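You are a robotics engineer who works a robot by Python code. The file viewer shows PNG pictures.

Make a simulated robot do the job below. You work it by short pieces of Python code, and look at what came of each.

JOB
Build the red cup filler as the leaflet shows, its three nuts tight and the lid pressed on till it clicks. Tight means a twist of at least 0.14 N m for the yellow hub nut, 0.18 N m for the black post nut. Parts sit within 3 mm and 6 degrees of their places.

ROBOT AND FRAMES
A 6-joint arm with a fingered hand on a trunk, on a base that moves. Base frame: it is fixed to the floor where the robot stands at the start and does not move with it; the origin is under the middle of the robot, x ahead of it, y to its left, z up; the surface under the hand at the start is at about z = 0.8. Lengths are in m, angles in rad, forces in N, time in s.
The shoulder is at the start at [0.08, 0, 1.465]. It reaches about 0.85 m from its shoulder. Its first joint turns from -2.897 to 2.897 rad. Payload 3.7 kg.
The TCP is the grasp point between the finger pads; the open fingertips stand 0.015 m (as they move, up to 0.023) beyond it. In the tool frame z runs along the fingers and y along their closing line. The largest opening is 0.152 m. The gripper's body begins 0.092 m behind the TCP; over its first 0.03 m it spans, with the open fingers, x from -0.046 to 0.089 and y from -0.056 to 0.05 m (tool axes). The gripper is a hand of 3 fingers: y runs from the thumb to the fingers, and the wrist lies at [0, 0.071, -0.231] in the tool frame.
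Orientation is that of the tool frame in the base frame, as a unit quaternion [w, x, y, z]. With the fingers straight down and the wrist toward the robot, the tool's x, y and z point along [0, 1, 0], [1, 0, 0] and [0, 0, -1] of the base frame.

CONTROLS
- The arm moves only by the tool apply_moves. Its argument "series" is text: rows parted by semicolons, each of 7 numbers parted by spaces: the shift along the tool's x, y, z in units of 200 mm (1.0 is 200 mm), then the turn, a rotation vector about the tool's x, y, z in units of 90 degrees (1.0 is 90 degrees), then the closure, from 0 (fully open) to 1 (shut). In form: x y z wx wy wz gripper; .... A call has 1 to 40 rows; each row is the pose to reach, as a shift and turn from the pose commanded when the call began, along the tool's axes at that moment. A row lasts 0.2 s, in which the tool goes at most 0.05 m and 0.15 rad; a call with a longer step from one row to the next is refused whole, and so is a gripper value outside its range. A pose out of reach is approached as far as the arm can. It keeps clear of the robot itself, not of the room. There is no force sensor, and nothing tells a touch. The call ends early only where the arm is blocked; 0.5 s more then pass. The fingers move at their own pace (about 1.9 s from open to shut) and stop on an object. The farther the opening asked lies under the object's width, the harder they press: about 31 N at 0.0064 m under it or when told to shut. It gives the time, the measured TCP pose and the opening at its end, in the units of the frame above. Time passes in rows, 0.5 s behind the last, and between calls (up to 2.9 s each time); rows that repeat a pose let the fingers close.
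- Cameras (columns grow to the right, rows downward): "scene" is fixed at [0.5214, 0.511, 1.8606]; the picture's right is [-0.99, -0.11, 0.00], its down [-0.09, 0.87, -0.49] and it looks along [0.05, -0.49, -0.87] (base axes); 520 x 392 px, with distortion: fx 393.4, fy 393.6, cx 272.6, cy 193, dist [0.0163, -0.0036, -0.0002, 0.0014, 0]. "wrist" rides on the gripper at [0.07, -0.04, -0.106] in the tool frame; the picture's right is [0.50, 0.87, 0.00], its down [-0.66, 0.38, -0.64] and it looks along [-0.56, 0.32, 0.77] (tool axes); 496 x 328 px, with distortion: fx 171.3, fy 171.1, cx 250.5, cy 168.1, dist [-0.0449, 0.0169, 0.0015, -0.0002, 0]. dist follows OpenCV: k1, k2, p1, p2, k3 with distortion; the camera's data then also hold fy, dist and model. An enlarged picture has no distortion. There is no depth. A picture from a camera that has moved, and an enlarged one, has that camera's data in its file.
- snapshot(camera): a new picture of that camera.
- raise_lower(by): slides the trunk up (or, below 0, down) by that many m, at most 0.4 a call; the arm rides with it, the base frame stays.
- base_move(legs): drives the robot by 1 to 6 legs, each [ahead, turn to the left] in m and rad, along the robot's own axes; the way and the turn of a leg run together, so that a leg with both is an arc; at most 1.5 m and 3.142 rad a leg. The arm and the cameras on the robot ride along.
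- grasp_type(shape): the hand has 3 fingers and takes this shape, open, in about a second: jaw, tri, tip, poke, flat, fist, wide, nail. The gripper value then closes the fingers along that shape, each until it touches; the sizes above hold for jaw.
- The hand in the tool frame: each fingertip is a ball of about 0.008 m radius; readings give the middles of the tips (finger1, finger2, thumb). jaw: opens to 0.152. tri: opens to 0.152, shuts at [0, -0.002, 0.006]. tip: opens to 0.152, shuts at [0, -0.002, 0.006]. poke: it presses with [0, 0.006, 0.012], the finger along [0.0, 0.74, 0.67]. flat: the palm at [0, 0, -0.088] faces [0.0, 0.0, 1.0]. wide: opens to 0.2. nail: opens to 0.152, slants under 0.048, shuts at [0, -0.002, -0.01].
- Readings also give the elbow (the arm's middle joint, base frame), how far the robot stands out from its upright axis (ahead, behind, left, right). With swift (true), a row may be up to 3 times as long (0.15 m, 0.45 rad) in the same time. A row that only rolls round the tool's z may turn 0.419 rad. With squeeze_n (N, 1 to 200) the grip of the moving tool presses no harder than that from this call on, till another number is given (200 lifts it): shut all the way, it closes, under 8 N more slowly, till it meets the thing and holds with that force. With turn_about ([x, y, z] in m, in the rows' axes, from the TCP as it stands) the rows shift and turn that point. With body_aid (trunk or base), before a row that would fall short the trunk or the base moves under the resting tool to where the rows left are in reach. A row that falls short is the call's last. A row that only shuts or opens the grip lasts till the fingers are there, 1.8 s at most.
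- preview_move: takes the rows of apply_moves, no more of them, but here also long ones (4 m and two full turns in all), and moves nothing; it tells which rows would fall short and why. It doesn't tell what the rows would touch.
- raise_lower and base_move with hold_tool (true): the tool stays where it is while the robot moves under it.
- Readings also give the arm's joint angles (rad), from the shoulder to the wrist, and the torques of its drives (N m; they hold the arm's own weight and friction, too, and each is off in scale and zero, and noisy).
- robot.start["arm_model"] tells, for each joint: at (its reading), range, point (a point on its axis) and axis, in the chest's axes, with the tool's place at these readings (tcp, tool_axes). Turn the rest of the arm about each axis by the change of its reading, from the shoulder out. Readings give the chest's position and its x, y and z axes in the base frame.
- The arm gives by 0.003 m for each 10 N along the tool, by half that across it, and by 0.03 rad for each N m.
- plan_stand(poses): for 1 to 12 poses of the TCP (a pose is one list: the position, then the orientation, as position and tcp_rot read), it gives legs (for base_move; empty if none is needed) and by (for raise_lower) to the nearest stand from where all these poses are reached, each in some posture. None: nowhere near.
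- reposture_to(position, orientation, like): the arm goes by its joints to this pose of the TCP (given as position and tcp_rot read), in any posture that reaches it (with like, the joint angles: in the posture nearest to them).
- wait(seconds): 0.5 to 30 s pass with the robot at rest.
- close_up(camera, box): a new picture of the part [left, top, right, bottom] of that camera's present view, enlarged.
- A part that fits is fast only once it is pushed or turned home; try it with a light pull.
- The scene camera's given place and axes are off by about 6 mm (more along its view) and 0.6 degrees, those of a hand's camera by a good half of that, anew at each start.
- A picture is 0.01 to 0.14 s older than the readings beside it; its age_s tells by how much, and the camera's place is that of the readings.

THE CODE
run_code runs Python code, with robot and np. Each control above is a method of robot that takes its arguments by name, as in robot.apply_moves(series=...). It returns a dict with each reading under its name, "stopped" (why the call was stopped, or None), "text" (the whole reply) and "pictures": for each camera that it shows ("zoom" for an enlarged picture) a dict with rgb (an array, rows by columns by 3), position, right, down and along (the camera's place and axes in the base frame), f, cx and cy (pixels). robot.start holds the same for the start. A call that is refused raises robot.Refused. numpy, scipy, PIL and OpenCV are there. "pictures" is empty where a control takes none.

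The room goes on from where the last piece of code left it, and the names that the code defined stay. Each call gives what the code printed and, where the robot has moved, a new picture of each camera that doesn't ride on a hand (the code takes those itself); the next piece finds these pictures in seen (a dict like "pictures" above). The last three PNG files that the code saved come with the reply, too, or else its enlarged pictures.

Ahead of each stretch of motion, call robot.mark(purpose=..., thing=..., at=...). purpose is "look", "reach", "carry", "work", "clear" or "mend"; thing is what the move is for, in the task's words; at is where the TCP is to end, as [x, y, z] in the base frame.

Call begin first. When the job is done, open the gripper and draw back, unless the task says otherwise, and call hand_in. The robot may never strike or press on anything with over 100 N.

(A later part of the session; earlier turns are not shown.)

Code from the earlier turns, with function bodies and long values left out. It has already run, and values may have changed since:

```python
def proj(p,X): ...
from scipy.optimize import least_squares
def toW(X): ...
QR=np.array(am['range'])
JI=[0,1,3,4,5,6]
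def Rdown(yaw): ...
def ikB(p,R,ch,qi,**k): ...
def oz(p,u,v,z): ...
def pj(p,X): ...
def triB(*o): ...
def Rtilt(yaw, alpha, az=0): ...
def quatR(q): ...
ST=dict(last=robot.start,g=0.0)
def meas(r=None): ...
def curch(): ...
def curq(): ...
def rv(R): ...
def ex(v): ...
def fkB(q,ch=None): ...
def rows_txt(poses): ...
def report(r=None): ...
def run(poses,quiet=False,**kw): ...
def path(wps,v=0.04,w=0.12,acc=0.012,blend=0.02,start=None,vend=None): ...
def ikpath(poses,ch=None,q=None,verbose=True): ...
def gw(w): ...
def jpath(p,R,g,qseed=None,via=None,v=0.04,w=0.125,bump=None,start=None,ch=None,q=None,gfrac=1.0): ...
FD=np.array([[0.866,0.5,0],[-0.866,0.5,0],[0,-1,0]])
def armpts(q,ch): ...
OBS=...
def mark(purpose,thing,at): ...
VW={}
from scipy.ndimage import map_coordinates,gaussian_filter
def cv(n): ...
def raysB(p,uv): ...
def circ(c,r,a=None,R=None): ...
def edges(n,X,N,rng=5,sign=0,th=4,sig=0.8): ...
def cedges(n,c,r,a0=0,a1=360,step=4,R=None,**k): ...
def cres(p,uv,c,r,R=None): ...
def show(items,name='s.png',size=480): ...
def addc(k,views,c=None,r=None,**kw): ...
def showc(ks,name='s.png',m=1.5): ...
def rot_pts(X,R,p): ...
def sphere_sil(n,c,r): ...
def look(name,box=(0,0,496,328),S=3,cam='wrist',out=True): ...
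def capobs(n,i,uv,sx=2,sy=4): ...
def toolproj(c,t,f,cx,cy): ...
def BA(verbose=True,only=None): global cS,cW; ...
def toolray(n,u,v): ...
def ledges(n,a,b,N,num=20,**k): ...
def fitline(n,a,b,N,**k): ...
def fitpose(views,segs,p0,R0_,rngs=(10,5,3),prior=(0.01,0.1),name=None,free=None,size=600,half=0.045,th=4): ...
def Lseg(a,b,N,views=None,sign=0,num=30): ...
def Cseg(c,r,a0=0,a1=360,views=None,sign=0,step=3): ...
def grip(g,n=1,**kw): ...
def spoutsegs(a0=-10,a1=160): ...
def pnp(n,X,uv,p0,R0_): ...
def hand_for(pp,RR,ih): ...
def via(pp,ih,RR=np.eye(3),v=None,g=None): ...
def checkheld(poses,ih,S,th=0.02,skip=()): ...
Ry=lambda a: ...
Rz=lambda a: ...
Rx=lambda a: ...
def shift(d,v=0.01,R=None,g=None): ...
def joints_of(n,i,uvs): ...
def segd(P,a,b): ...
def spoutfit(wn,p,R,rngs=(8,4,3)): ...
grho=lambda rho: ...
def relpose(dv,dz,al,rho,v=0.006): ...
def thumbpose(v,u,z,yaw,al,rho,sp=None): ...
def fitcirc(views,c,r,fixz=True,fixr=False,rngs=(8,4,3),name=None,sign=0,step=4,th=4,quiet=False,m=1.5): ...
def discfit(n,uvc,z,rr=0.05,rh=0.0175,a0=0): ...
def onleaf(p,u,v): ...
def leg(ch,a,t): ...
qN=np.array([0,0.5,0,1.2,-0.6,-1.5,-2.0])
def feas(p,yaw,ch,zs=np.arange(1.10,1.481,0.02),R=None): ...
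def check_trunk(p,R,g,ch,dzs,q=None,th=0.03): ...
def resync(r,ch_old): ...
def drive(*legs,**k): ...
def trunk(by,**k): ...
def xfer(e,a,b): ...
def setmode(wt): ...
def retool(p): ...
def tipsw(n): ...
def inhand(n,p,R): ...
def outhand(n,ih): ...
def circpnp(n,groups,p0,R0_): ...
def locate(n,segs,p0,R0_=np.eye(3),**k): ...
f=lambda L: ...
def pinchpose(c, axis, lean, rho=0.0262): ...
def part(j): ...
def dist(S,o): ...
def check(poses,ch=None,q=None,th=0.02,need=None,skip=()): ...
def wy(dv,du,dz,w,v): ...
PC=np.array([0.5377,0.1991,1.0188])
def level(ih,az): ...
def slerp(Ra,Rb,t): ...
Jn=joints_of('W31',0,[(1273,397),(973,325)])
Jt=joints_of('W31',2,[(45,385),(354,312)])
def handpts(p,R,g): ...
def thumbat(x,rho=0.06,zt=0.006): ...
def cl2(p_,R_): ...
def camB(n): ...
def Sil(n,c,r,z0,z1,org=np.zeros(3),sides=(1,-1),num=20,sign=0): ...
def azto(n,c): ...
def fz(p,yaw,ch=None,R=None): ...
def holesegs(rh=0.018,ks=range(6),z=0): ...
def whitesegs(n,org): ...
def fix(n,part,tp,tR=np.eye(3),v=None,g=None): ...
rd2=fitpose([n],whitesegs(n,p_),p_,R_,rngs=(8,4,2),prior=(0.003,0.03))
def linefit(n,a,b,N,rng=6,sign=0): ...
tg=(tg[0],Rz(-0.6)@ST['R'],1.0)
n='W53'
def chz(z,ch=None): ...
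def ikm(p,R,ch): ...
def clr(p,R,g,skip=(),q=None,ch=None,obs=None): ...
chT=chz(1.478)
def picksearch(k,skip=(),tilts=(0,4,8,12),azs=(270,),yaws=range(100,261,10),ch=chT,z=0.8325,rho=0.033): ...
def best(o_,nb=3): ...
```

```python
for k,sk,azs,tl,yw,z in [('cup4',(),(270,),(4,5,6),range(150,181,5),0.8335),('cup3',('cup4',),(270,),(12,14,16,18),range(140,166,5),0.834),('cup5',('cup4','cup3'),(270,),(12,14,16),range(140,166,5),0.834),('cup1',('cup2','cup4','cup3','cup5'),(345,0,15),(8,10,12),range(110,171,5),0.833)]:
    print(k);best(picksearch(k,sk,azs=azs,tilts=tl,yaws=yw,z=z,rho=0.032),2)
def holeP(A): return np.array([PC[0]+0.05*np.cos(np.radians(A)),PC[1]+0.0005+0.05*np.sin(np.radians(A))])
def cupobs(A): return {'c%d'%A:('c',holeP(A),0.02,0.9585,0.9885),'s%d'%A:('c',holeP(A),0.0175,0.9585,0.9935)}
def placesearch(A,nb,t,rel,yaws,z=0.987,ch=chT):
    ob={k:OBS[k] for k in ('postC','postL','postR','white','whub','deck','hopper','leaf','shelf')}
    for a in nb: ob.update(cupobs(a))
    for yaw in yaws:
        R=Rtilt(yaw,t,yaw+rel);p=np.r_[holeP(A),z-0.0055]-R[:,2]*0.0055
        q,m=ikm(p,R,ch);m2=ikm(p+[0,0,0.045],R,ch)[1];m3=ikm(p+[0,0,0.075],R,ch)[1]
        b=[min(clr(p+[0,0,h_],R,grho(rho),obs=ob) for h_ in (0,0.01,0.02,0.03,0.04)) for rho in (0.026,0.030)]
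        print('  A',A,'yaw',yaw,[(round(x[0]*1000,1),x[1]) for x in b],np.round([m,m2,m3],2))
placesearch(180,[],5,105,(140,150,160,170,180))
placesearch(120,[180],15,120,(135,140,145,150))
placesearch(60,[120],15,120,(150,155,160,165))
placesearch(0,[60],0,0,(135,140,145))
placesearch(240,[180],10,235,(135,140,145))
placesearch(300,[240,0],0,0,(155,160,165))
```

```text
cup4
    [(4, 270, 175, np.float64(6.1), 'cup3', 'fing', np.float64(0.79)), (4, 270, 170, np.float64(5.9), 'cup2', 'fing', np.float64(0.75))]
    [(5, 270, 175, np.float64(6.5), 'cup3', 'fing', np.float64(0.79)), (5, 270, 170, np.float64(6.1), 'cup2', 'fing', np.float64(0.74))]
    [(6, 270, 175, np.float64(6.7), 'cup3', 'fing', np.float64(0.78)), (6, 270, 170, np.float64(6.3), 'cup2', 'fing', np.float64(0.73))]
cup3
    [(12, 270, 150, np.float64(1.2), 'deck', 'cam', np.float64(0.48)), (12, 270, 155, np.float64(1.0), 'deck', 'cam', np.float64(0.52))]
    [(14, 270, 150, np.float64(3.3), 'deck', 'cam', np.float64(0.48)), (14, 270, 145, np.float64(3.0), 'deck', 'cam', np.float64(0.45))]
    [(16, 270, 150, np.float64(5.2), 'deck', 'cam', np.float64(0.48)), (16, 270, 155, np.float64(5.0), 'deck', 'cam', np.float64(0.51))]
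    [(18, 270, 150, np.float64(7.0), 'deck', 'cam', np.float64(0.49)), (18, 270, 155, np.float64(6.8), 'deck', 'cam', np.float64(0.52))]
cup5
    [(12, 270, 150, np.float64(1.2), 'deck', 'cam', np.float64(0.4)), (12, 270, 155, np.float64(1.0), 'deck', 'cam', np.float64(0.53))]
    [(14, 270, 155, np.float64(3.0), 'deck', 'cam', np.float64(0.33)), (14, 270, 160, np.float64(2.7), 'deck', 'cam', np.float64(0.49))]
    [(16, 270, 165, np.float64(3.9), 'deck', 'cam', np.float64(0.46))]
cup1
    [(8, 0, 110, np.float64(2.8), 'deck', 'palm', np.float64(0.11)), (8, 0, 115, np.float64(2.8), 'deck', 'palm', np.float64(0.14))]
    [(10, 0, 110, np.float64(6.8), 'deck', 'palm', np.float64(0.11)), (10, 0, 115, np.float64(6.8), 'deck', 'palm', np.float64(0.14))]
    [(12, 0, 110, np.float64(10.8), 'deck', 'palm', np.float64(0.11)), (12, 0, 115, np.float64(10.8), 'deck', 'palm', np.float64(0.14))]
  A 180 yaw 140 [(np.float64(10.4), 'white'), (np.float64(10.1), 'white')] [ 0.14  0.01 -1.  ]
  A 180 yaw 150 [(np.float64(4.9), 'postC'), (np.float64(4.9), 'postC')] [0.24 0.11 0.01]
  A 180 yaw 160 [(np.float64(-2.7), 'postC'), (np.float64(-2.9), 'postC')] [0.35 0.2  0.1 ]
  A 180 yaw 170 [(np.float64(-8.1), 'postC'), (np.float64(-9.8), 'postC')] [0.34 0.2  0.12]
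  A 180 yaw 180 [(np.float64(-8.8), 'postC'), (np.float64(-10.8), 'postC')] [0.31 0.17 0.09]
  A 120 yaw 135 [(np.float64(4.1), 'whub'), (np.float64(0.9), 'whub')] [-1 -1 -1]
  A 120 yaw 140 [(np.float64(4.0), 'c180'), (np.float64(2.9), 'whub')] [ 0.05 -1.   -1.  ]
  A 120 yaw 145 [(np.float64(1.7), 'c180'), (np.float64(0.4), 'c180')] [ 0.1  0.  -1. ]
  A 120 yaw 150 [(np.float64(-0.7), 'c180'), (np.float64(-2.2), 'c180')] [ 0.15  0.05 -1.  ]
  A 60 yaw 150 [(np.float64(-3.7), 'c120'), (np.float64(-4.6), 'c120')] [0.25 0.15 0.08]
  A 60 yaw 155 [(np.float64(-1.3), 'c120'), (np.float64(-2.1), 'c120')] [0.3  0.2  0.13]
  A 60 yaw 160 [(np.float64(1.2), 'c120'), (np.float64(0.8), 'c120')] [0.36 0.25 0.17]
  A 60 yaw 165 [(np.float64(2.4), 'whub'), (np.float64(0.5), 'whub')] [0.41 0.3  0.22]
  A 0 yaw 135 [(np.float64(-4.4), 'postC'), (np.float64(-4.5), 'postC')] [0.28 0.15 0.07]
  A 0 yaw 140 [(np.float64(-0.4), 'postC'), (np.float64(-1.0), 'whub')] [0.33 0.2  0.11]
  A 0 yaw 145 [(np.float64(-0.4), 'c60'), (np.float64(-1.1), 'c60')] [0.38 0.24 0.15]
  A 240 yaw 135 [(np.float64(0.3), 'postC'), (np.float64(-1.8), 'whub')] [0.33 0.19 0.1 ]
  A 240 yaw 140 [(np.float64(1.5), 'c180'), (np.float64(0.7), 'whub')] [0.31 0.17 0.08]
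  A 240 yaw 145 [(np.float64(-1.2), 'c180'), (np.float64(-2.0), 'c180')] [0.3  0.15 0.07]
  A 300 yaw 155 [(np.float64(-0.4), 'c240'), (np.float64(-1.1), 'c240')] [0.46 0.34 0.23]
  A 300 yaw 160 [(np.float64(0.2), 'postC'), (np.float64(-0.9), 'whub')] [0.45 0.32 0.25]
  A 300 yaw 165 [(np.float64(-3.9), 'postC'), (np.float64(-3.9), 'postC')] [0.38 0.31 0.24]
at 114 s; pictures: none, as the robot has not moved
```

```python
placesearch(240,[],5,98,(150,160,170,180))
placesearch(120,[],16,120,(160,170,180,190))
placesearch(0,[],15,110,(150,160,170,180))
placesearch(60,[0,120],0,0,(157,160))
placesearch(180,[120,240],10,240,(157,160))
placesearch(180,[120,240],10,215,(157,160))
best(picksearch('cup5',('cup4','cup3'),tilts=(14,16,18),yaws=range(150,216,5),z=0.834,rho=0.032),4)
best(picksearch('cup3',('cup4',),tilts=(16,18),yaws=range(110,216,5),z=0.834,rho=0.032),4)
```

```text
A 240 yaw 150 [(np.float64(4.0), 'whub'), (np.float64(4.1), 'whub')] [0.36 0.21 0.11]
  A 240 yaw 160 [(np.float64(10.5), 'white'), (np.float64(10.2), 'white')] [0.36 0.23 0.15]
  A 240 yaw 170 [(np.float64(10.5), 'white'), (np.float64(10.2), 'white')] [0.33 0.2  0.12]
  A 240 yaw 180 [(np.float64(10.5), 'white'), (np.float64(10.2), 'white')] [0.21 0.14 0.09]
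  A 120 yaw 160 [(np.float64(5.3), 'white'), (np.float64(5.2), 'white')] [0.25 0.15 0.08]
  A 120 yaw 170 [(np.float64(5.4), 'white'), (np.float64(5.6), 'white')] [0.37 0.25 0.17]
  A 120 yaw 180 [(np.float64(5.4), 'white'), (np.float64(5.7), 'white')] [0.49 0.36 0.27]
  A 120 yaw 190 [(np.float64(5.4), 'white'), (np.float64(5.6), 'white')] [0.42 0.31 0.23]
  A 0 yaw 150 [(np.float64(1.3), 'postC'), (np.float64(1.1), 'postC')] [0.33 0.21 0.14]
  A 0 yaw 160 [(np.float64(5.7), 'white'), (np.float64(4.6), 'white')] [0.43 0.31 0.23]
  A 0 yaw 170 [(np.float64(5.7), 'white'), (np.float64(4.6), 'white')] [0.45 0.34 0.27]
  A 0 yaw 180 [(np.float64(5.7), 'white'), (np.float64(4.6), 'white')] [0.3  0.2  0.14]
  A 60 yaw 157 [(np.float64(0.7), 'c120'), (np.float64(0.1), 'c120')] [0.41 0.27 0.17]
  A 60 yaw 160 [(np.float64(0.5), 'postC'), (np.float64(-0.2), 'whub')] [0.44 0.29 0.19]
  A 180 yaw 157 [(np.float64(0.5), 'c240'), (np.float64(-0.3), 'c240')] [0.27 0.12 0.03]
  A 180 yaw 160 [(np.float64(2.0), 'c240'), (np.float64(1.4), 'c240')] [0.26 0.12 0.03]
  A 180 yaw 157 [(np.float64(1.6), 'c240'), (np.float64(0.8), 'c240')] [0.29 0.15 0.06]
  A 180 yaw 160 [(np.float64(2.9), 'c240'), (np.float64(2.0), 'whub')] [0.29 0.14 0.05]
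    [(14, 270, 195, np.float64(6.0), 'deck', 'cam', np.float64(0.76)), (14, 270, 200, np.float64(5.8), 'deck', 'fing', np.float64(0.64)), (14, 270, 205, np.float64(5.1), 'deck', 'fing', np.float64(0.52)), (14, 270, 215, np.float64(5.1), 'deck', 'fing', np.float64(0.27))]
    [(16, 270, 195, np.float64(10.1), 'deck', 'fing', np.float64(0.77)), (16, 270, 200, np.float64(9.0), 'deck', 'fing', np.float64(0.66)), (16, 270, 205, np.float64(8.4), 'deck', 'fing', np.float64(0.54)), (16, 270, 215, np.float64(8.4), 'deck', 'fing', np.float64(0.28))]
    [(18, 270, 195, np.float64(11.5), 'legL', 'fing', np.float64(0.79)), (18, 270, 190, np.float64(11.3), 'deck', 'cam', np.float64(0.75)), (18, 270, 200, np.float64(10.7), 'legL', 'fing', np.float64(0.67)), (18, 270, 205, np.float64(10.2), 'legL', 'fing', np.float64(0.55))]
    [(16, 270, 150, np.float64(5.2), 'deck', 'cam', np.float64(0.48)), (16, 270, 155, np.float64(5.0), 'deck', 'cam', np.float64(0.51)), (16, 270, 145, np.float64(4.9), 'deck', 'cam', np.float64(0.46)), (16, 270, 140, np.float64(4.4), 'deck', 'cam', np.float64(0.44))]
    [(18, 270, 150, np.float64(7.0), 'deck', 'cam', np.float64(0.49)), (18, 270, 155, np.float64(6.8), 'deck', 'cam', np.float64(0.52)), (18, 270, 145, np.float64(6.6), 'deck', 'cam', np.float64(0.43)), (18, 270, 160, np.float64(3.9), 'cup5', 'fing', np.float64(0.55))]
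at 114 s; pictures: none, as the robot has not moved
```

```python
def cuppose(k,yaw,t,a,z):
    R=Rtilt(yaw,t,a);return np.r_[OBS[k][1],z-0.0055]-R[:,2]*0.0055,R
gO=grho(0.0325)
mark('clear','white disc',ST['p']+[0,0,0.06])
check_trunk(ST['p'],ST['R'],ST['g'],curch(),[0,0.02,0.042])
trunk(1.478-curch()[0][2])
pk,Rk=cuppose('cup4',172,5,270,0.8335); pk=pk+[0,0.0005,0]
po=path([(ST['p']+[0,0,0.028],None,gO,0.025),(np.array([0.50,0.33,1.045]),Rdown(174),gO,0.045),(pk-Rk[:,2]*0.13,Rk,gO,0.045),(pk-Rk[:,2]*0.03,Rk,gO,0.035),(pk,Rk,gO,0.012)],v=0.045,blend=0.018)
check(po,th=0.015,skip=('cup4',),need=0.002)
mark('reach','orange cup',pk)
run(po)
look('W54',(150,50,350,230),S=5)
```

```text
trunk: {'deck': (np.float64(0.0118), 0, 'fing'), 'postC': (np.float64(0.0155), 0, 'fing'), 'white': (np.float64(0.0033), 0, 'fing'), 'whub': (np.float64(0.0098), 0, 'fing')}
t 115.0 tcp [0.5381 0.1991 1.02  ] err mm [ 1.4437 -0.3901  0.9641] rot err deg [-0.06  0.01  0.11] w 0.0444 stop None
  q [-0.154, -0.087, 0.0, 2.255, -0.337, -1.578, -2.663] tau [0.26, 3.5, 0.2, 2.97, -0.32, 0.41, -0.18] chest [0.1813 0.0708 1.4767] tips [[0.026, 0.0143, 0.0055], [-0.026, 0.0149, 0.0063], [-0.0001, -0.0305, 0.0065]]
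rows 15 ik err 1e-05 limit margin 0.22 max step 0.22 end q [-0.85  0.34  0.    0.96 -0.75 -1.26 -1.65]
  near: {'table': (14.5, 14, 'fing'), 'deck': (13.3, 14, 'cam'), 'cup2': (7.2, 14, 'fing'), 'cup3': (8.9, 14, 'fing')}
t 118.4 tcp [0.4832 0.4228 0.8363] err mm [0.3188 0.2118 2.8209] rot err deg [-0.27  0.2   0.02] w 0.0494 stop None
  q [-0.846, 0.342, 0.0, 0.958, -0.744, -1.258, -1.655] tau [-0.37, 7.73, 0.68, 2.57, -0.55, 0.07, -0.16] chest [0.1813 0.0713 1.4766] tips [[0.0277, 0.0153, 0.0059], [-0.0278, 0.016, 0.0064], [-0.0008, -0.0335, 0.006]]
at 118 s; pictures: scene, W54.png
```

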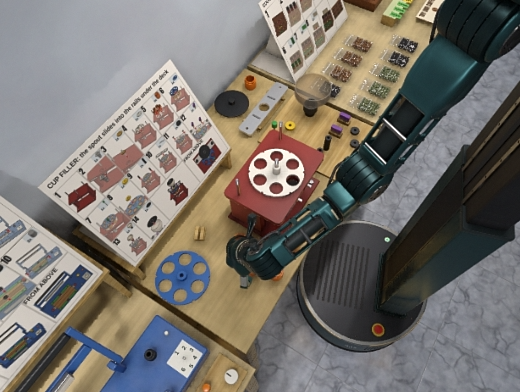

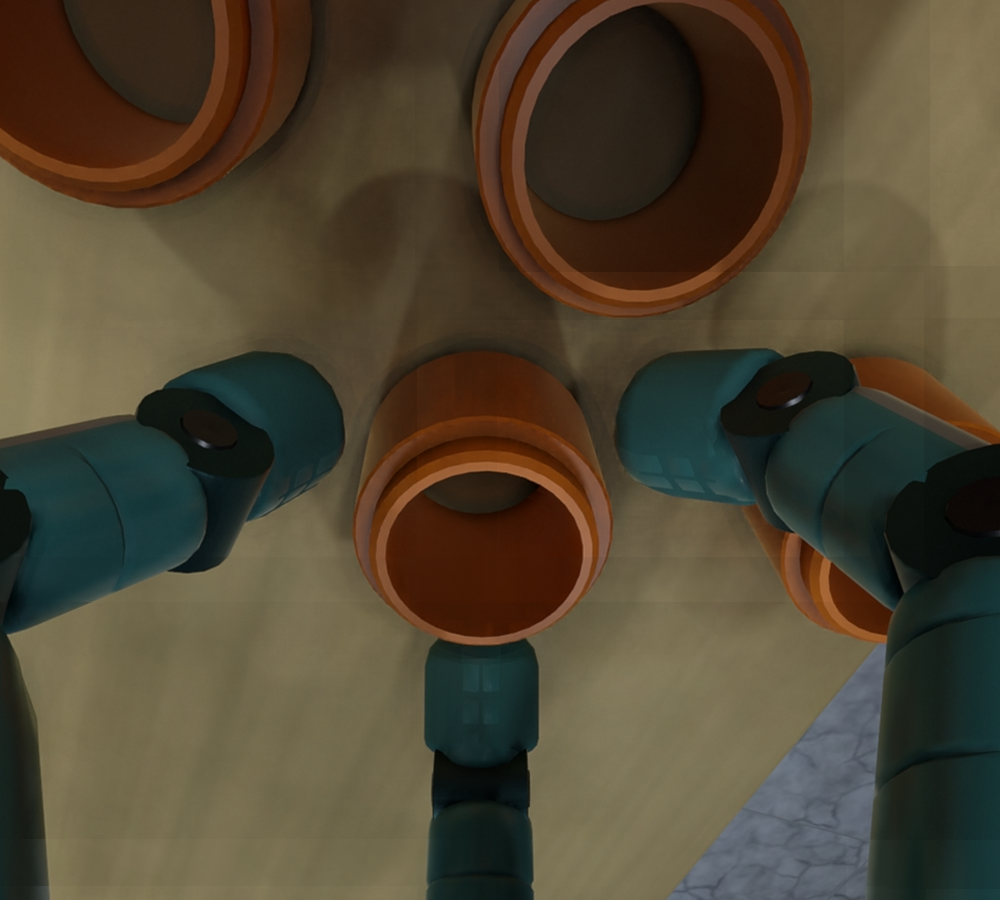

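```python
n='W54'; c0=np.r_[OBS['cup4'][1],0.84]; az=azto(n,c0)
ci,ri=fitcirc([n],c0,0.015,rngs=(8,3,2))
print('flat outer',fitcirc([n],ci,0.0165,rngs=(3,2)))
def zfit(n,c,r,z0,a0,a1,rng=5):
    X=circ([c[0],c[1],z0],r,np.radians(np.arange(a0,a1,3)));e=edges(n,X,(X-[c[0],c[1],z0])/r,rng=rng)
    s=least_squares(lambda x:cres(cv(n),e,np.array([c[0],c[1],x[0]]),r),[z0],x_scale=1e-3,loss='cauchy');return s.x[0].round(4),np.median(np.abs(s.fun)).round(2),len(e)
print('inner bottom',zfit(n,ci,0.015,0.8005,az+180-40,az+180+40,10))
print('body bottom',zfit(n,ci,0.02,0.8055,az-50,az+50,8))
print('shoulder',zfit(n,ci,0.02,0.834,az-70,az+70,4))
show([(n,ci-[0,0,0.015],0.03,[circ(ci,0.015),circ(ci-[0,0,0.0012],0.0176),circ(ci-[0,0,0.005],0.02),circ(ci-[0,0,0.0345],0.02),circ(ci-[0,0,0.0395],0.015)])],'s.png',size=900)
print(tipsw(n)[0])
for k in ('cup3','cup5'): print(k,fitcirc([n],np.r_[OBS[k][1],0.84],0.015,rngs=(8,3,2)))
```

```text
circ [0.4834 0.4219 0.84  ] dia 30.03 res 0.08 n 90
circ [0.4834 0.4219 0.84  ] dia 32.99 res 0.2 n 86
flat outer (array([0.4834, 0.4219, 0.84  ]), np.float64(0.016493224781072895))
inner bottom (np.float64(0.7997), np.float64(0.08), 21)
body bottom (np.float64(0.8043), np.float64(0.45), 31)
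shoulder (np.float64(0.8336), np.float64(0.22), 29)
[0.4838 0.4216 0.8352]
circ [0.4856 0.3632 0.84  ] dia 30.08 res 0.15 n 83
cup3 (array([0.4856, 0.3632, 0.84  ]), np.float64(0.015038623620760423))
circ [0.5494 0.3738 0.84  ] dia 30.08 res 0.1 n 33
cup5 (array([0.5494, 0.3738, 0.84  ]), np.float64(0.015038857612676345))
at 118 s; pictures: s.png
```

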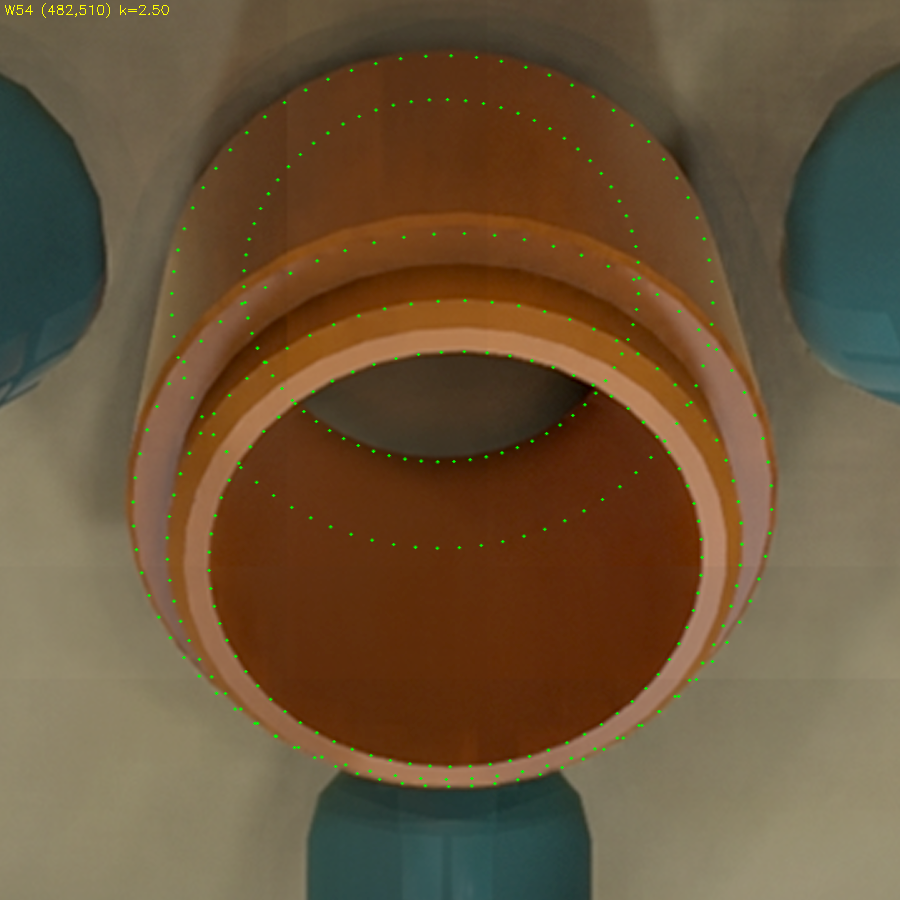

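```python
def cupsegs(n,p,R=np.eye(3),sil=True):
    d=R.T@(camB(n)-p);az=np.degrees(np.arctan2(d[1],d[0]))
    sg=[Cseg([0,0,0],0.015),Cseg([0,0,0],0.0165),Cseg([0,0,-0.0402],0.015,az+180-32,az+180+32,step=2),Cseg([0,0,-0.0347],0.0204,az-40,az+40,step=3)]
    return sg
def fitcup(n,p,R,rngs=(3,2,2),name=None,pre=True):
    if pre:
        c_,_=fitcirc([n],p,0.0157,fixr=True,rngs=(14,8),quiet=True);p=c_
        c_,_=fitcirc([n],p,0.015,fixr=True,rngs=(4,3),quiet=True);p=c_
        sg=cupsegs(n,p,R);p,R=fitpose([n],sg[:2],p,R,rngs=(3,2),prior=(0.003,0.05))
        sg=cupsegs(n,p,R);p,R=fitpose([n],[sg[0],sg[2]],p,R,rngs=(6,4),prior=(0.003,0.05))
    return fitpose([n],cupsegs(n,p,R),p,R,rngs=rngs,prior=(0.003,0.05),name=name,half=0.035,size=600)
rc=fitcup('W54',ci,np.eye(3))
p1=ST['p']+[0,0,-0.0015]
run([(p1,Rk,gO),(p1,Rk,1.0)],squeeze_n=8)
ihC=(Rk.T@(ci-(tipsw('W54')[0]+[0,0,-0.0015])),Rk.T)
mark('carry','orange cup',p1+[0,0,0.05])
look('W55',(150,50,350,230),S=5,out=False)
rc=fitcup('W55',ci,np.eye(3),name='fp.png'); ihC=inhand('W55',*rc); print(ihC[0])
```

```text
fit [0.4834 0.4219 0.8399] rot deg [ 0.25 -0.02  0.13] med res 0.18 n 235
fit [0.4835 0.4218 0.8401] rot deg [-0.05 -0.01  0.17] med res 0.09 n 149
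fit [0.4834 0.4219 0.8399] rot deg [0.   0.01 0.18] med res 0.18 n 288
t 119.8 tcp [0.4825 0.4231 0.8334] err mm [-0.387   0.5462  1.4209] rot err deg [-0.43  0.18  0.12] w 0.0377 stop None
  q [-0.846, 0.344, 0.0, 0.949, -0.745, -1.253, -1.651] tau [-0.05, 8.58, -0.03, 2.52, -0.6, -0.12, -0.06] chest [0.1812 0.071  1.4766] tips [[0.0243, 0.0144, 0.0049], [-0.0223, 0.0129, 0.0066], [0.0009, -0.0268, 0.0069]]
fit [0.4824 0.4212 0.8394] rot deg [-0.11  0.73  0.23] med res 0.15 n 235
fit [0.4824 0.4211 0.8395] rot deg [-0.34  0.67  0.36] med res 0.08 n 144
fit [0.4824 0.4212 0.8394] rot deg [-0.27  0.77  0.39] med res 0.18 n 282
[ 0.0011 -0.0001 -0.0062]
at 120 s; pictures: scene, fp.png
```

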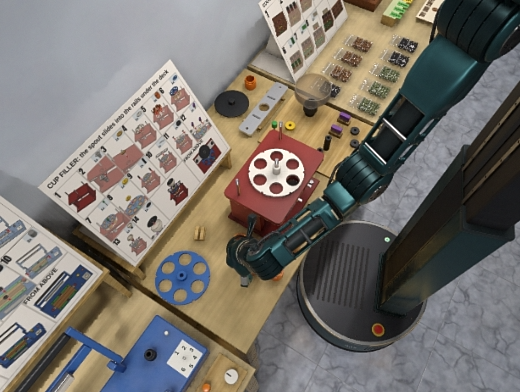

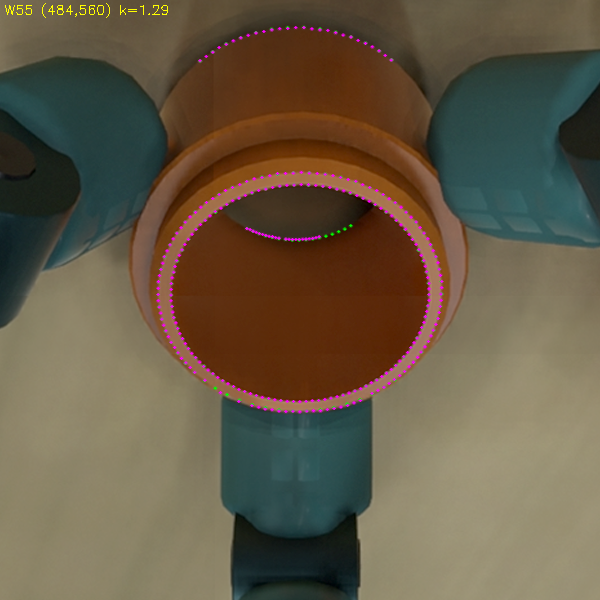

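```python
SC=[[0.012*np.cos(a),0.012*np.sin(a),z,0.0085] for a in np.radians(np.arange(0,360,45)) for z in (-0.008,-0.02,-0.0315)]
gC=grho(0.027)
def minmargin(Q): return min(min((q-QR[:,0])[JI].min(),(QR[:,1]-q)[JI].min()) for q in Q)
def partR(ih,yaw):
    """upright part orientation that gives the hand this yaw"""
    R0_=ih[1].T; y=R0_[:,1]; 
    Rh=ih[1].T  # hand when part R=I
    return Rz(yaw-np.degrees(np.arctan2(Rh[1,1],Rh[0,1])))
def carrycup(k,A,yaw,mids,lift=0.11,ztop=1.047,zh=1.0045,up=None,go=True):
    global po
    RR=partR(ihC,yaw);hv=via([*holeP(A),zh],ihC,RR)
    up=-ST['R'][:,2] if up is None else np.array(up)
    wps=[(ST['p']+[0,0,0.012],None,1.0,0.012),(ST['p']+[0,0,0.012]+up*lift,None,1.0,0.04)]
    for m,f_ in mids: wps.append((np.array(m),slerp(ST['R'],hv[1],f_),1.0,0.045))
    wps+=[(hv[0]+[0,0,ztop-zh],hv[1],1.0,0.04),(hv[0],hv[1],1.0,0.02)]
    po=path(wps,v=0.045,acc=0.011,blend=0.016)
    Q=check([(a,b,gC) for a,b,_ in po],th=0.012,skip=(k,'table'));checkheld(po,ihC,SC,th=0.015,skip=(k,'table'))
    return minmargin(Q)
print(carrycup('cup4',240,165,[([0.49,0.385,1.02],0.5),([0.50,0.27,1.05],0.9)]))
```

```text
rows 16 ik err 2e-05 limit margin 0.123 max step 0.18 end q [-0.18 -0.21  0.    2.26 -0.52 -1.53 -2.54]
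  near: {'cup2': (11.8, 0, 'fing'), 'cup3': (10.3, 0, 'fing')}
  held near: {'deck': (np.float64(14.5), 15), 'postC': (np.float64(6.3), 11), 'white': (np.float64(6.0), 15)}
0.123448638563602
at 120 s; pictures: none, as the robot has not moved
```

```python
print(carrycup('cup4',240,165,[([0.488,0.385,1.02],0.5),([0.493,0.27,1.052],0.9),([0.498,0.195,1.052],1.0)]))
mark('carry','orange cup',po[-1][0]-[0,0,0.011])
OBS.pop('cup4')
run(po)
look('W56',(130,30,370,230),S=5)
rc=fitcup('W56',*outhand('W56',ihC)); print(inhand('W56',*rc)[0])
```

```text
rows 16 ik err 2e-05 limit margin 0.11 max step 0.18 end q [-0.18 -0.21  0.    2.26 -0.52 -1.53 -2.54]
  near: {'cup2': (11.7, 0, 'fing'), 'cup3': (10.3, 0, 'fing')}
  held near: {'deck': (np.float64(14.5), 15), 'postC': (np.float64(14.2), 11), 'white': (np.float64(6.0), 15)}
0.10977489865610623
t 123.5 tcp [0.5132 0.1569 1.0002] err mm [0.3241 0.0963 2.0147] rot err deg [-0.23  0.23  0.5 ] w 0.0377 stop None
  q [-0.175, -0.202, 0.0, 2.262, -0.517, -1.536, -2.557] tau [0.14, 2.0, 0.34, 3.42, -0.48, 0.55, -0.03] chest [0.1814 0.0709 1.4766] tips [[0.0228, 0.0133, 0.0051], [-0.0213, 0.0118, 0.0053], [0.0009, -0.0268, 0.0069]]
fit [0.5135 0.1552 1.0063] rot deg [-0.45 -0.49 -6.09] med res 0.18 n 223
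fit [0.5135 0.1551 1.0064] rot deg [-0.5  -0.61 -6.  ] med res 0.1 n 147
fit [0.5135 0.1552 1.0063] rot deg [-0.51 -0.55 -5.86] med res 0.16 n 274
[ 0.001  -0.0002 -0.0064]
at 123 s; pictures: scene, W56.png
```

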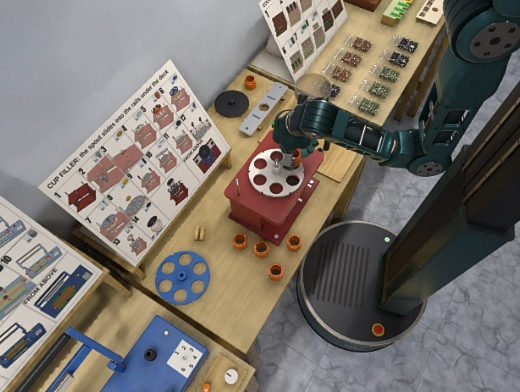

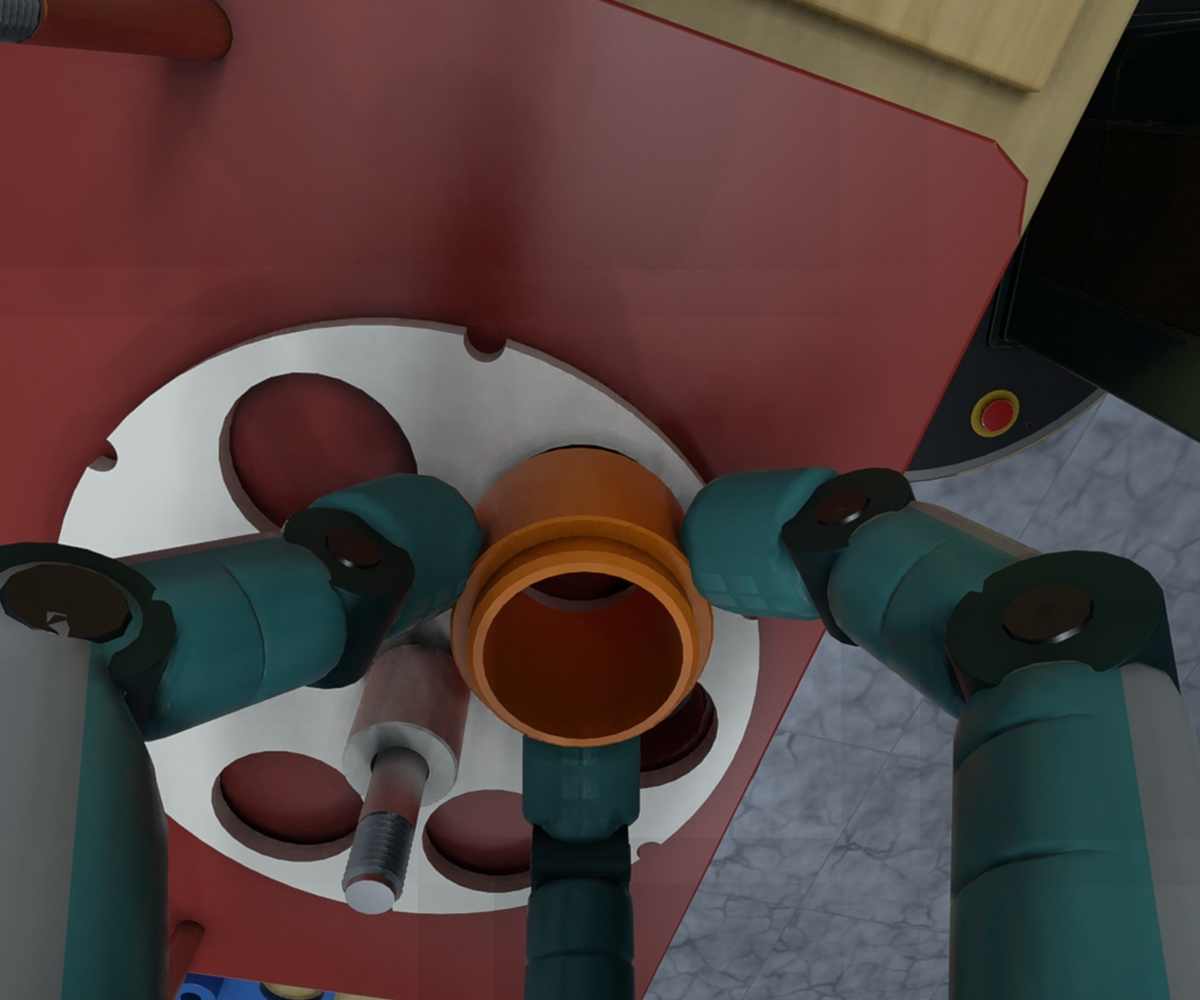

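```python
EF={'f':None}
def edges(n,X,N,rng=5,sign=0,th=4,sig=0.8):
    p=cv(n);uv=pj(p,X);T=np.gradient(uv,axis=0);nn=np.c_[T[:,1],-T[:,0]];nn/=np.linalg.norm(nn,axis=1)[:,None]
    s_=np.sign(((pj(p,X+N*1e-4)-uv)*nn).sum(1));nn*=s_[:,None]
    key='sm%g'%sig
    if key not in VW[n]: VW[n][key]=gaussian_filter(VW[n]['rgb'].astype(np.float32),(sig,sig,0))
    im=VW[n][key];ts=np.arange(-rng,rng+0.01,0.25);out=[]
    for q,d in zip(uv,nn):
        P=q+np.outer(ts,d)
        if P.min()<6 or P[:,0].max()>im.shape[1]-6 or P[:,1].max()>im.shape[0]-6: continue
        I=np.stack([map_coordinates(im[...,k],[P[:,1],P[:,0]],order=1) for k in range(3)],1)
        G=(I[4:]-I[:-4]);m=np.linalg.norm(G,axis=1)/1.73
        if sign: m=m*(np.sign(G.sum(1))==sign)
        if EF['f'] is not None:
            Pa=P[2:-2]+2.5*d*(sign or 1)   # sample on the side given by sign
            m=m*EF['f'](np.stack([map_coordinates(im[...,k],[Pa[:,1],Pa[:,0]],order=1) for k in range(3)],1))
        j=m.argmax()
        if m[j]<th or j==0 or j==len(m)-1: continue
        lo,hi=max(0,j-3),min(len(m),j+4);w=np.maximum(m[lo:hi]-0.6*m[j],0);out.append(q+d*(ts[2:-2][lo:hi]@w/w.sum()))
    return np.array(out).reshape(-1,2)
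iswhite=lambda C:(C.min(1)>70)&((C.max(1)-C.min(1))<0.2*C.max(1))
WD={'p':np.array([0.538,0.1997,0.9585]),'R':Rz(0.45)}
def fitwhite(n,name=None,rngs=(9,4,2)):
    sg=[Cseg([0.05*np.cos(np.radians(60*k)),0.05*np.sin(np.radians(60*k)),0],0.018,step=4,sign=1) for k in range(6)]+[Cseg([0,0,0],0.074,step=2,sign=-1)]
    EF['f']=iswhite
    try: return fitpose([n],sg,WD['p'],WD['R'],rngs=rngs,prior=(0.002,0.002,0.002,0.004,0.004,0.03),name=name,half=0.09,size=900)
    finally: EF['f']=None
def holeof(rw,A): return rw[0]+rw[1]@np.array([0.05*np.cos(np.radians(A)),0.05*np.sin(np.radians(A)),0])
rw=fitwhite('W56','fp.png'); print(holeof(rw,240), rc[0]+rc[1]@[0,0,-0.04])
```

```text
fit [0.5377 0.1995 0.9593] rot deg [-0.01 -0.04  0.42] med res 0.16 n 361
[0.513  0.156  0.9593] [0.5138 0.1548 0.9663]
at 123 s; pictures: fp.png
```

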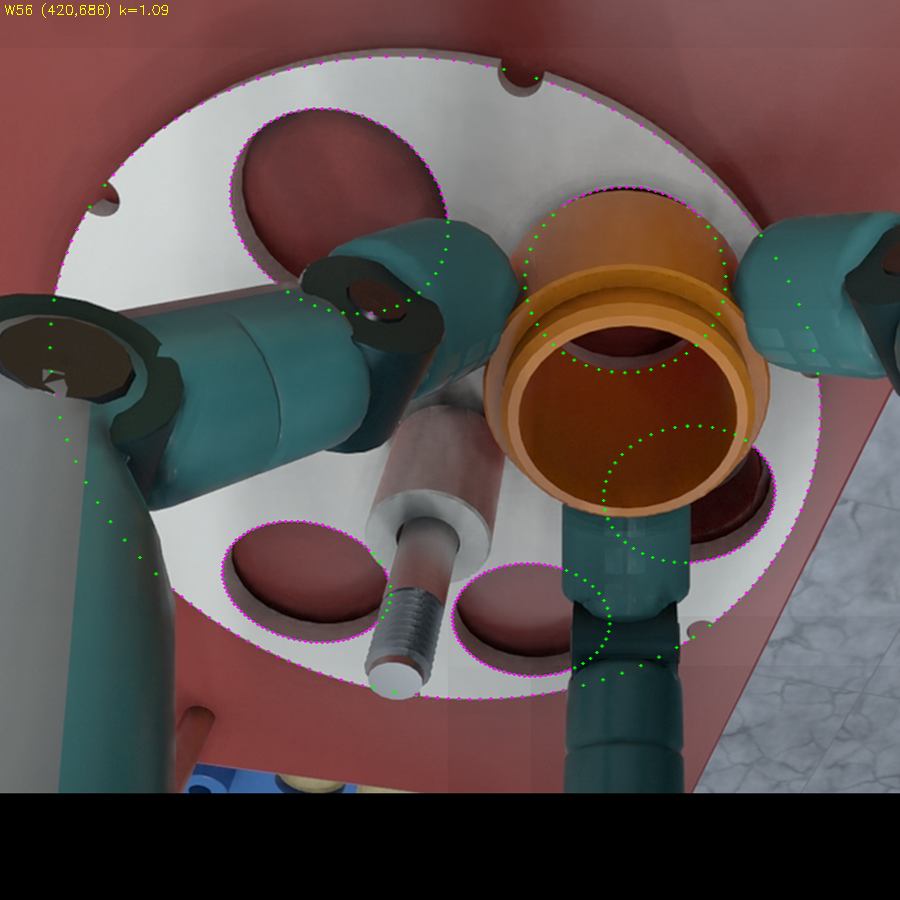

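```python
def upright(R): 
    z=R[:,2];ax=np.cross(z,[0,0,1.]);return ex(ax/max(np.linalg.norm(ax),1e-9)*np.arccos(np.clip(z[2],-1,1)))@R
def seatcup(n,rc,rw,A,dz=0.0):
    h_=holeof(rw,A);U=upright(rc[1])
    po=path([fix(n,rc,h_+[0,0,0.0425],U,v=0.004),fix(n,rc,h_+[0,0,0.035+dz],U,v=0.003)],v=0.004,blend=0)
    run(po)
def cupcheck(n,A,name=None):
    look(n,(130,30,370,230),S=5,out=False)
    rc_=fitcup(n,*outhand(n,ihC),name=name);rw_=fitwhite(n)
    print('cup top - hole mm',(rc_[0]-holeof(rw_,A))*1000,'foot',(rc_[0]+rc_[1]@[0,0,-0.04]-holeof(rw_,A))*1000)
    return rc_,rw_
ihC=inhand('W56',*rc)
seatcup('W56',rc,rw,240)
rc,rw=cupcheck('W57',240,'fp.png')
```

```text
t 124.6 tcp [0.514  0.1575 0.9879] err mm [ 1.6845 -0.1715  1.7222] rot err deg [-0.14 -0.1   0.08] w 0.0377 stop None
  q [-0.168, -0.211, 0.0, 2.225, -0.506, -1.497, -2.531] tau [0.66, 2.59, 0.56, 2.55, -0.4, 0.56, -0.1] chest [0.1813 0.0707 1.4766] tips [[0.0228, 0.0133, 0.0051], [-0.0213, 0.0118, 0.0053], [0.0009, -0.0268, 0.0069]]
fit [0.5137 0.1569 0.9936] rot deg [ 0.09 -0.16 -5.71] med res 0.17 n 224
fit [0.5137 0.1569 0.9937] rot deg [-0.05 -0.18 -5.65] med res 0.1 n 152
fit [0.5137 0.157  0.9935] rot deg [ 0.01 -0.18 -5.52] med res 0.18 n 282
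fit [0.538  0.1998 0.9586] rot deg [-0.07 -0.03  0.67] med res 0.16 n 339
cup top - hole mm [ 0.1146  0.795  34.9349] foot [ 0.2426  0.7927 -5.0649]
at 125 s; pictures: scene, fp.png
```

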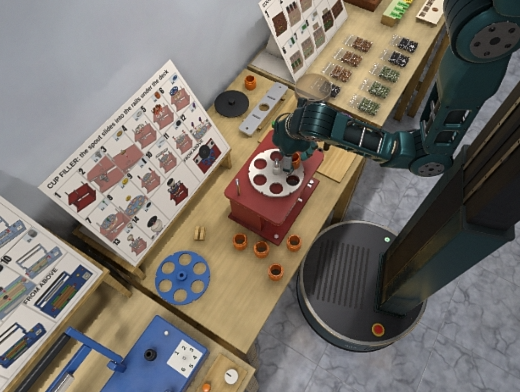

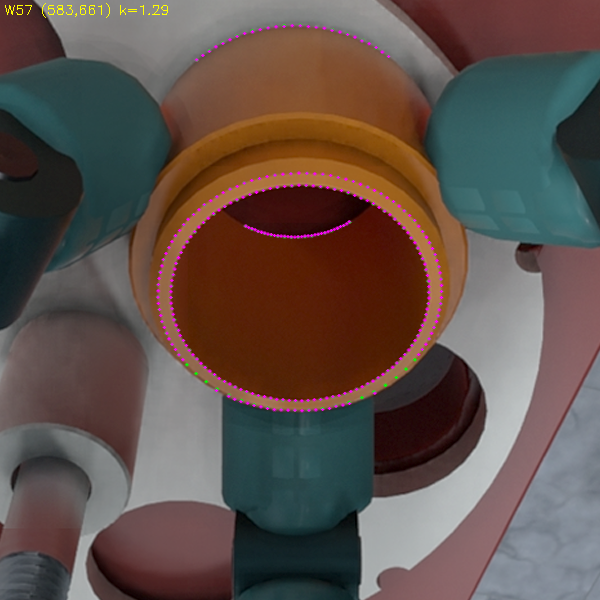

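```python
def addcup(A): OBS.update(cupobs(A))
def leavecup(A,gR=grho(0.0315)):
    mark('clear','orange cup',ST['p']+[0,0,0.055]); grip(gR); WD['p'],WD['R']=np.array([0.538,0.1997,0.9587]),Rz(np.degrees(rv(rw[1]))[2]); addcup(A)
OBS['cup3']=('c',np.array([0.4855,0.3632]),0.0204,0.8,0.84); OBS['cup5']=('c',np.array([0.549,0.3738]),0.0204,0.8,0.84)
leavecup(240)
gO=grho(0.034)
pk,Rk=cuppose('cup3',150,17,270,0.833)
g=ST['g']
po=path([(ST['p']+[0,0,0.03],None,g,0.02),(ST['p']+[-0.004,0.004,0.058],None,gO,0.03),(np.array([0.50,0.30,1.04]),slerp(ST['R'],Rk,0.3),gO,0.045),(pk-Rk[:,2]*0.13,Rk,gO,0.045),(pk-Rk[:,2]*0.03,Rk,gO,0.03),(pk,Rk,gO,0.008)],v=0.045,blend=0.015)
Q=check(po,th=0.015,skip=('cup3',)); print(minmargin(Q))
```

```text
t 126.0 tcp [0.5138 0.1574 0.988 ] err mm [ 1.503  -0.2555  1.8222] rot err deg [-0.14 -0.1   0.08] w 0.0461 stop None
  q [-0.168, -0.211, 0.0, 2.225, -0.506, -1.497, -2.531] tau [0.46, 2.46, 0.24, 3.42, -0.42, 0.46, -0.11] chest [0.1812 0.0708 1.4766] tips [[0.0263, 0.0166, 0.0058], [-0.0271, 0.0159, 0.0059], [0.0004, -0.0304, 0.0066]]
rows 18 ik err 1e-05 limit margin 0.069 max step 0.28 end q [-0.84  0.47  0.    0.65 -0.81 -1.52 -1.35]
  near: {'table': (6.3, 17, 'fing'), 'deck': (5.2, 17, 'cam'), 'postC': (12.8, 4, 'fing'), 'cup5': (9.1, 17, 'fing'), 'whub': (14.6, 0, 'fing'), 'c240': (2.8, 0, 'fing'), 's240': (5.1, 0, 'fing')}
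0.06868711094976043
at 126 s; pictures: scene
```

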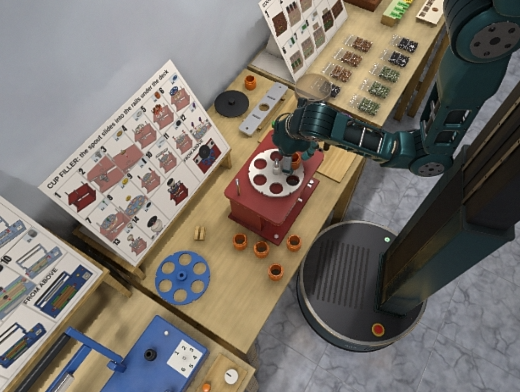

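```python
mark('reach','orange cup',pk)
run(po)
look('W58',(130,30,370,230),S=5)
rc=fitcup('W58',np.r_[OBS['cup3'][1],0.84],np.eye(3))
pt,Rt=tipsw('W58'); print(pt, pt+np.array(ST['last']['fingertips'])@Rt.T, (pt+np.array(ST['last']['fingertips'])@Rt.T).mean(0))
uv=pj(cv('S30'),pt+[0,0,0.1])
sc=robot.snapshot(camera='scene')['pictures']['scene']
uvs=proj(sc,toW(np.atleast_2d(pt+[0,-0.03,0.1])))[0]; print(uvs)
look('S58',(int(uvs[0])-45,int(uvs[1])-40,int(uvs[0])+45,int(uvs[1])+40),S=6,cam='scene')
```

```text
t 130.1 tcp [0.4852 0.3649 0.8338] err mm [-0.3062  0.0936  1.0403] rot err deg [-0.18  0.07  0.16] w 0.0517 stop None
  q [-0.836, 0.468, 0.0, 0.66, -0.813, -1.525, -1.361] tau [0.32, 9.03, 0.36, 2.16, -0.63, -0.37, -0.1] chest [0.1813 0.0711 1.4766] tips [[0.0284, 0.0166, 0.0055], [-0.0296, 0.0171, 0.0061], [0.0, -0.034, 0.0053]]
fit [0.4849 0.3636 0.8385] rot deg [ 0.29 -0.13 -0.27] med res 0.15 n 128
fit [0.4849 0.3637 0.8388] rot deg [-1.17 -0.16 -0.44] med res 0.17 n 98
fit [0.4849 0.3637 0.8386] rot deg [-0.59 -0.09 -0.68] med res 0.16 n 129
[0.4851 0.364  0.8334] [[0.4566 0.3467 0.833 ]
 [0.4849 0.3949 0.8175]
 [0.5146 0.3463 0.8332]] [0.4854 0.3627 0.8279]
[267.0592 229.5072]
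at 130 s; pictures: scene, W58.png, S58.png
```

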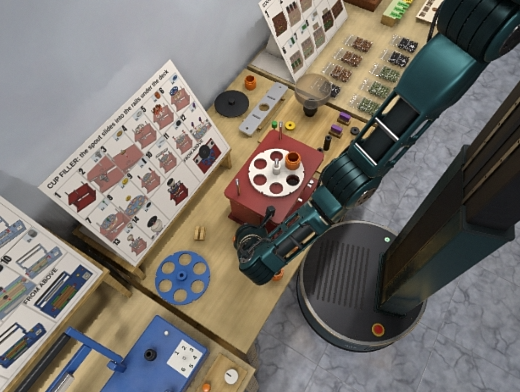

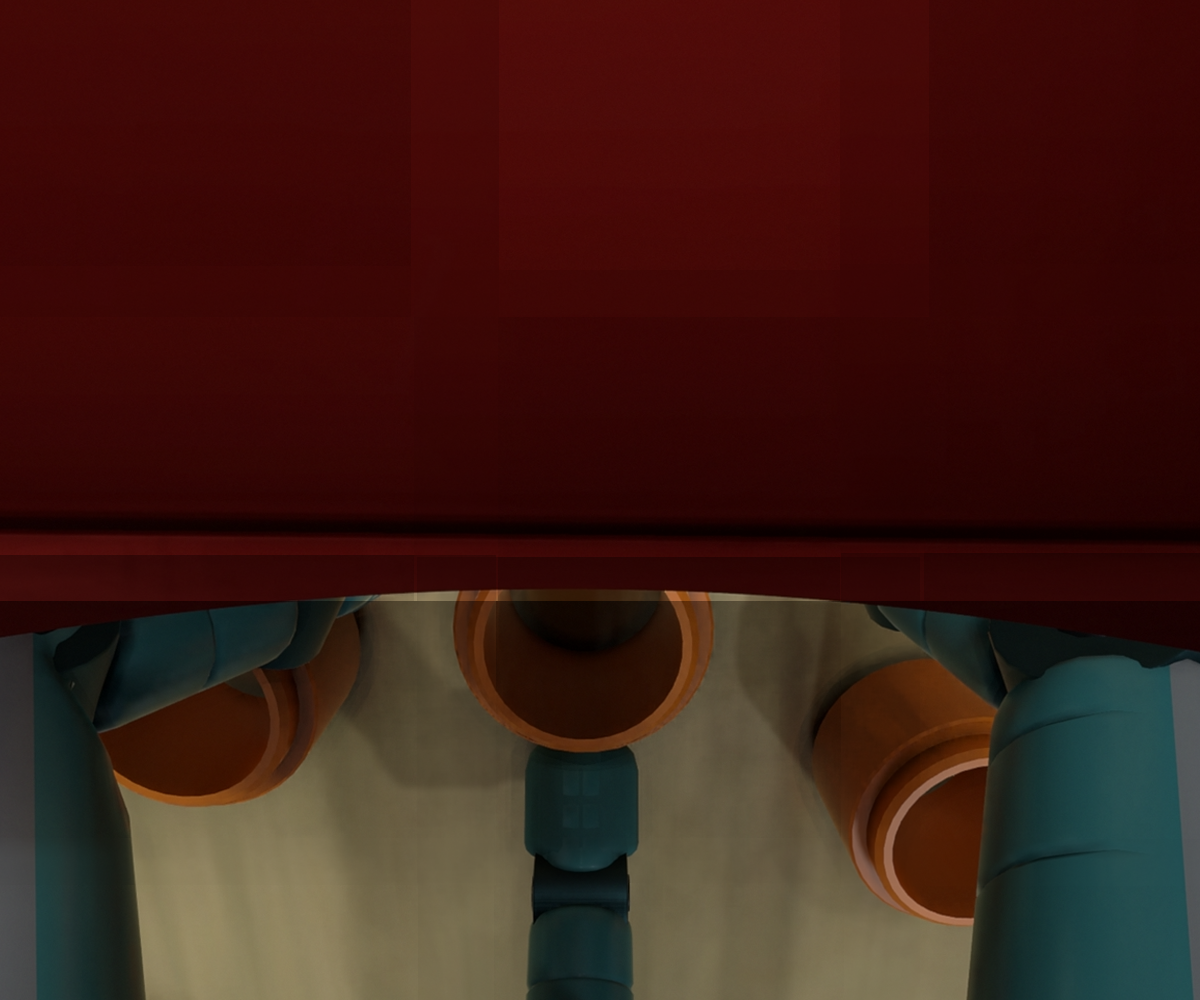

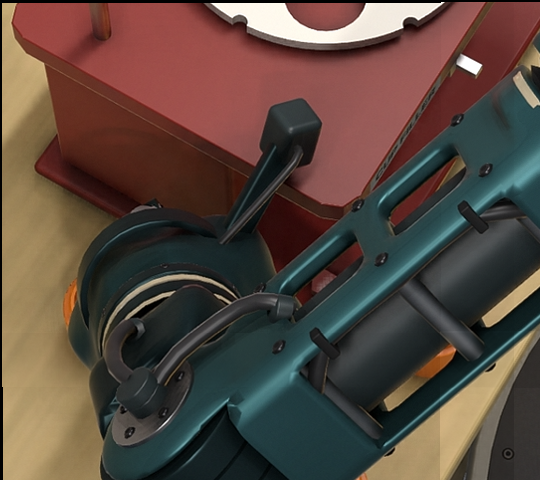

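```python
grip(1.0,squeeze_n=8)
mark('carry','orange cup',[*holeP(120),0.987])
ihC=inhand('W58',np.array([0.4852,0.3634,0.8398]),np.eye(3))
look('W59',(170,140,330,200),S=5,out=False)
print(ST['last']['fingertips'])
print(carrycup('cup3',120,178,[([0.492,0.39,1.01],0.45),([0.505,0.30,1.035],0.9)],ztop=1.035))
```

```text
t 131.3 tcp [0.4852 0.3649 0.8338] err mm [-0.3062  0.0936  1.0403] rot err deg [-0.18  0.07  0.16] w 0.0394 stop None
  q [-0.836, 0.466, 0.0, 0.66, -0.813, -1.525, -1.36] tau [0.12, 9.1, 0.28, 1.99, -0.6, -0.42, -0.17] chest [0.1813 0.0711 1.4766] tips [[0.0247, 0.0131, 0.0049], [-0.0222, 0.013, 0.006], [-0.0001, -0.0262, 0.0047]]
[[0.0247, 0.0131, 0.0049], [-0.0222, 0.013, 0.006], [-0.0001, -0.0262, 0.0047]]
rows 13 ik err 2e-05 limit margin 0.103 max step 0.23 end q [-0.62 -0.08  0.    2.07 -0.81 -1.6  -2.44]
  near: {}
  held near: {'deck': (np.float64(14.5), 12), 'white': (np.float64(6.0), 12)}
0.10271694472866377
at 131 s; pictures: scene, 1038_zoom.png, 1039_zoom.png
```

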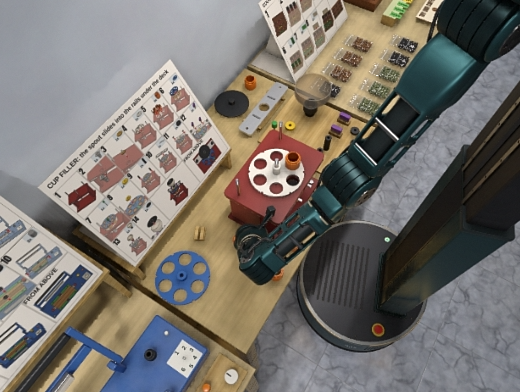

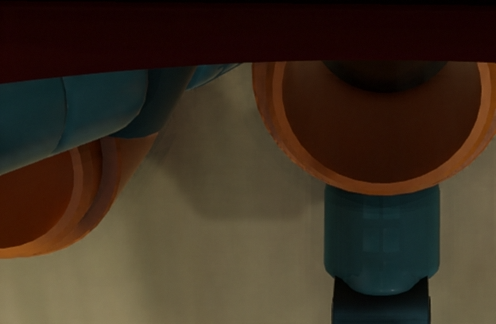

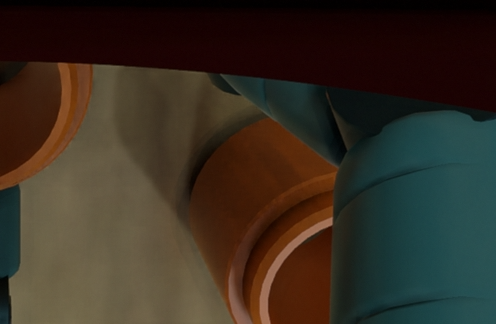

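```python
print(carrycup('cup3',120,178,[([0.492,0.39,1.01],0.45),([0.505,0.30,1.035],0.9)],ztop=1.035,zh=1.008))
OBS.pop('cup3')
run(po)
look('W60',(130,30,370,230),S=5)
rc=fitcup('W60',*outhand('W60',ihC),name='fp.png'); print(inhand('W60',*rc)[0],ihC[0]); rw=fitwhite('W60'); print(holeof(rw,120), rc[0]+rc[1]@[0,0,-0.04])
```

```text
rows 13 ik err 2e-05 limit margin 0.103 max step 0.23 end q [-0.62 -0.07  0.    2.08 -0.81 -1.61 -2.45]
  near: {}
  held near: {'white': (np.float64(9.5), 12)}
0.10322127278632909
t 134.3 tcp [0.5123 0.2433 1.0029] err mm [-0.074  -0.0875  1.3016] rot err deg [-0.    0.1   0.27] w 0.0395 stop None
  q [-0.623, -0.073, 0.0, 2.082, -0.808, -1.613, -2.459] tau [-0.32, 3.19, -0.14, 2.9, -0.7, 0.37, -0.16] chest [0.1812 0.0711 1.4766] tips [[0.0247, 0.0131, 0.0049], [-0.0222, 0.013, 0.006], [-0.0001, -0.0262, 0.0047]]
fit [0.5127 0.2429 1.009 ] rot deg [-1.9   0.56 26.82] med res 0.53 n 65
fit [0.5145 0.2403 1.0128] rot deg [14.88 20.09 26.72] med res 0.95 n 96
fit [0.5147 0.2399 1.0135] rot deg [14.75 20.99 26.76] med res 0.49 n 109
[ 0.0057 -0.004  -0.0096] [ 0.0021 -0.0013 -0.0059]
fit [0.5382 0.1999 0.9584] rot deg [-0.02 -0.03  0.58] med res 0.19 n 299
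[0.5127 0.2429 0.9583] [0.4988 0.2461 0.9773]
at 134 s; pictures: scene, W60.png, fp.png
```

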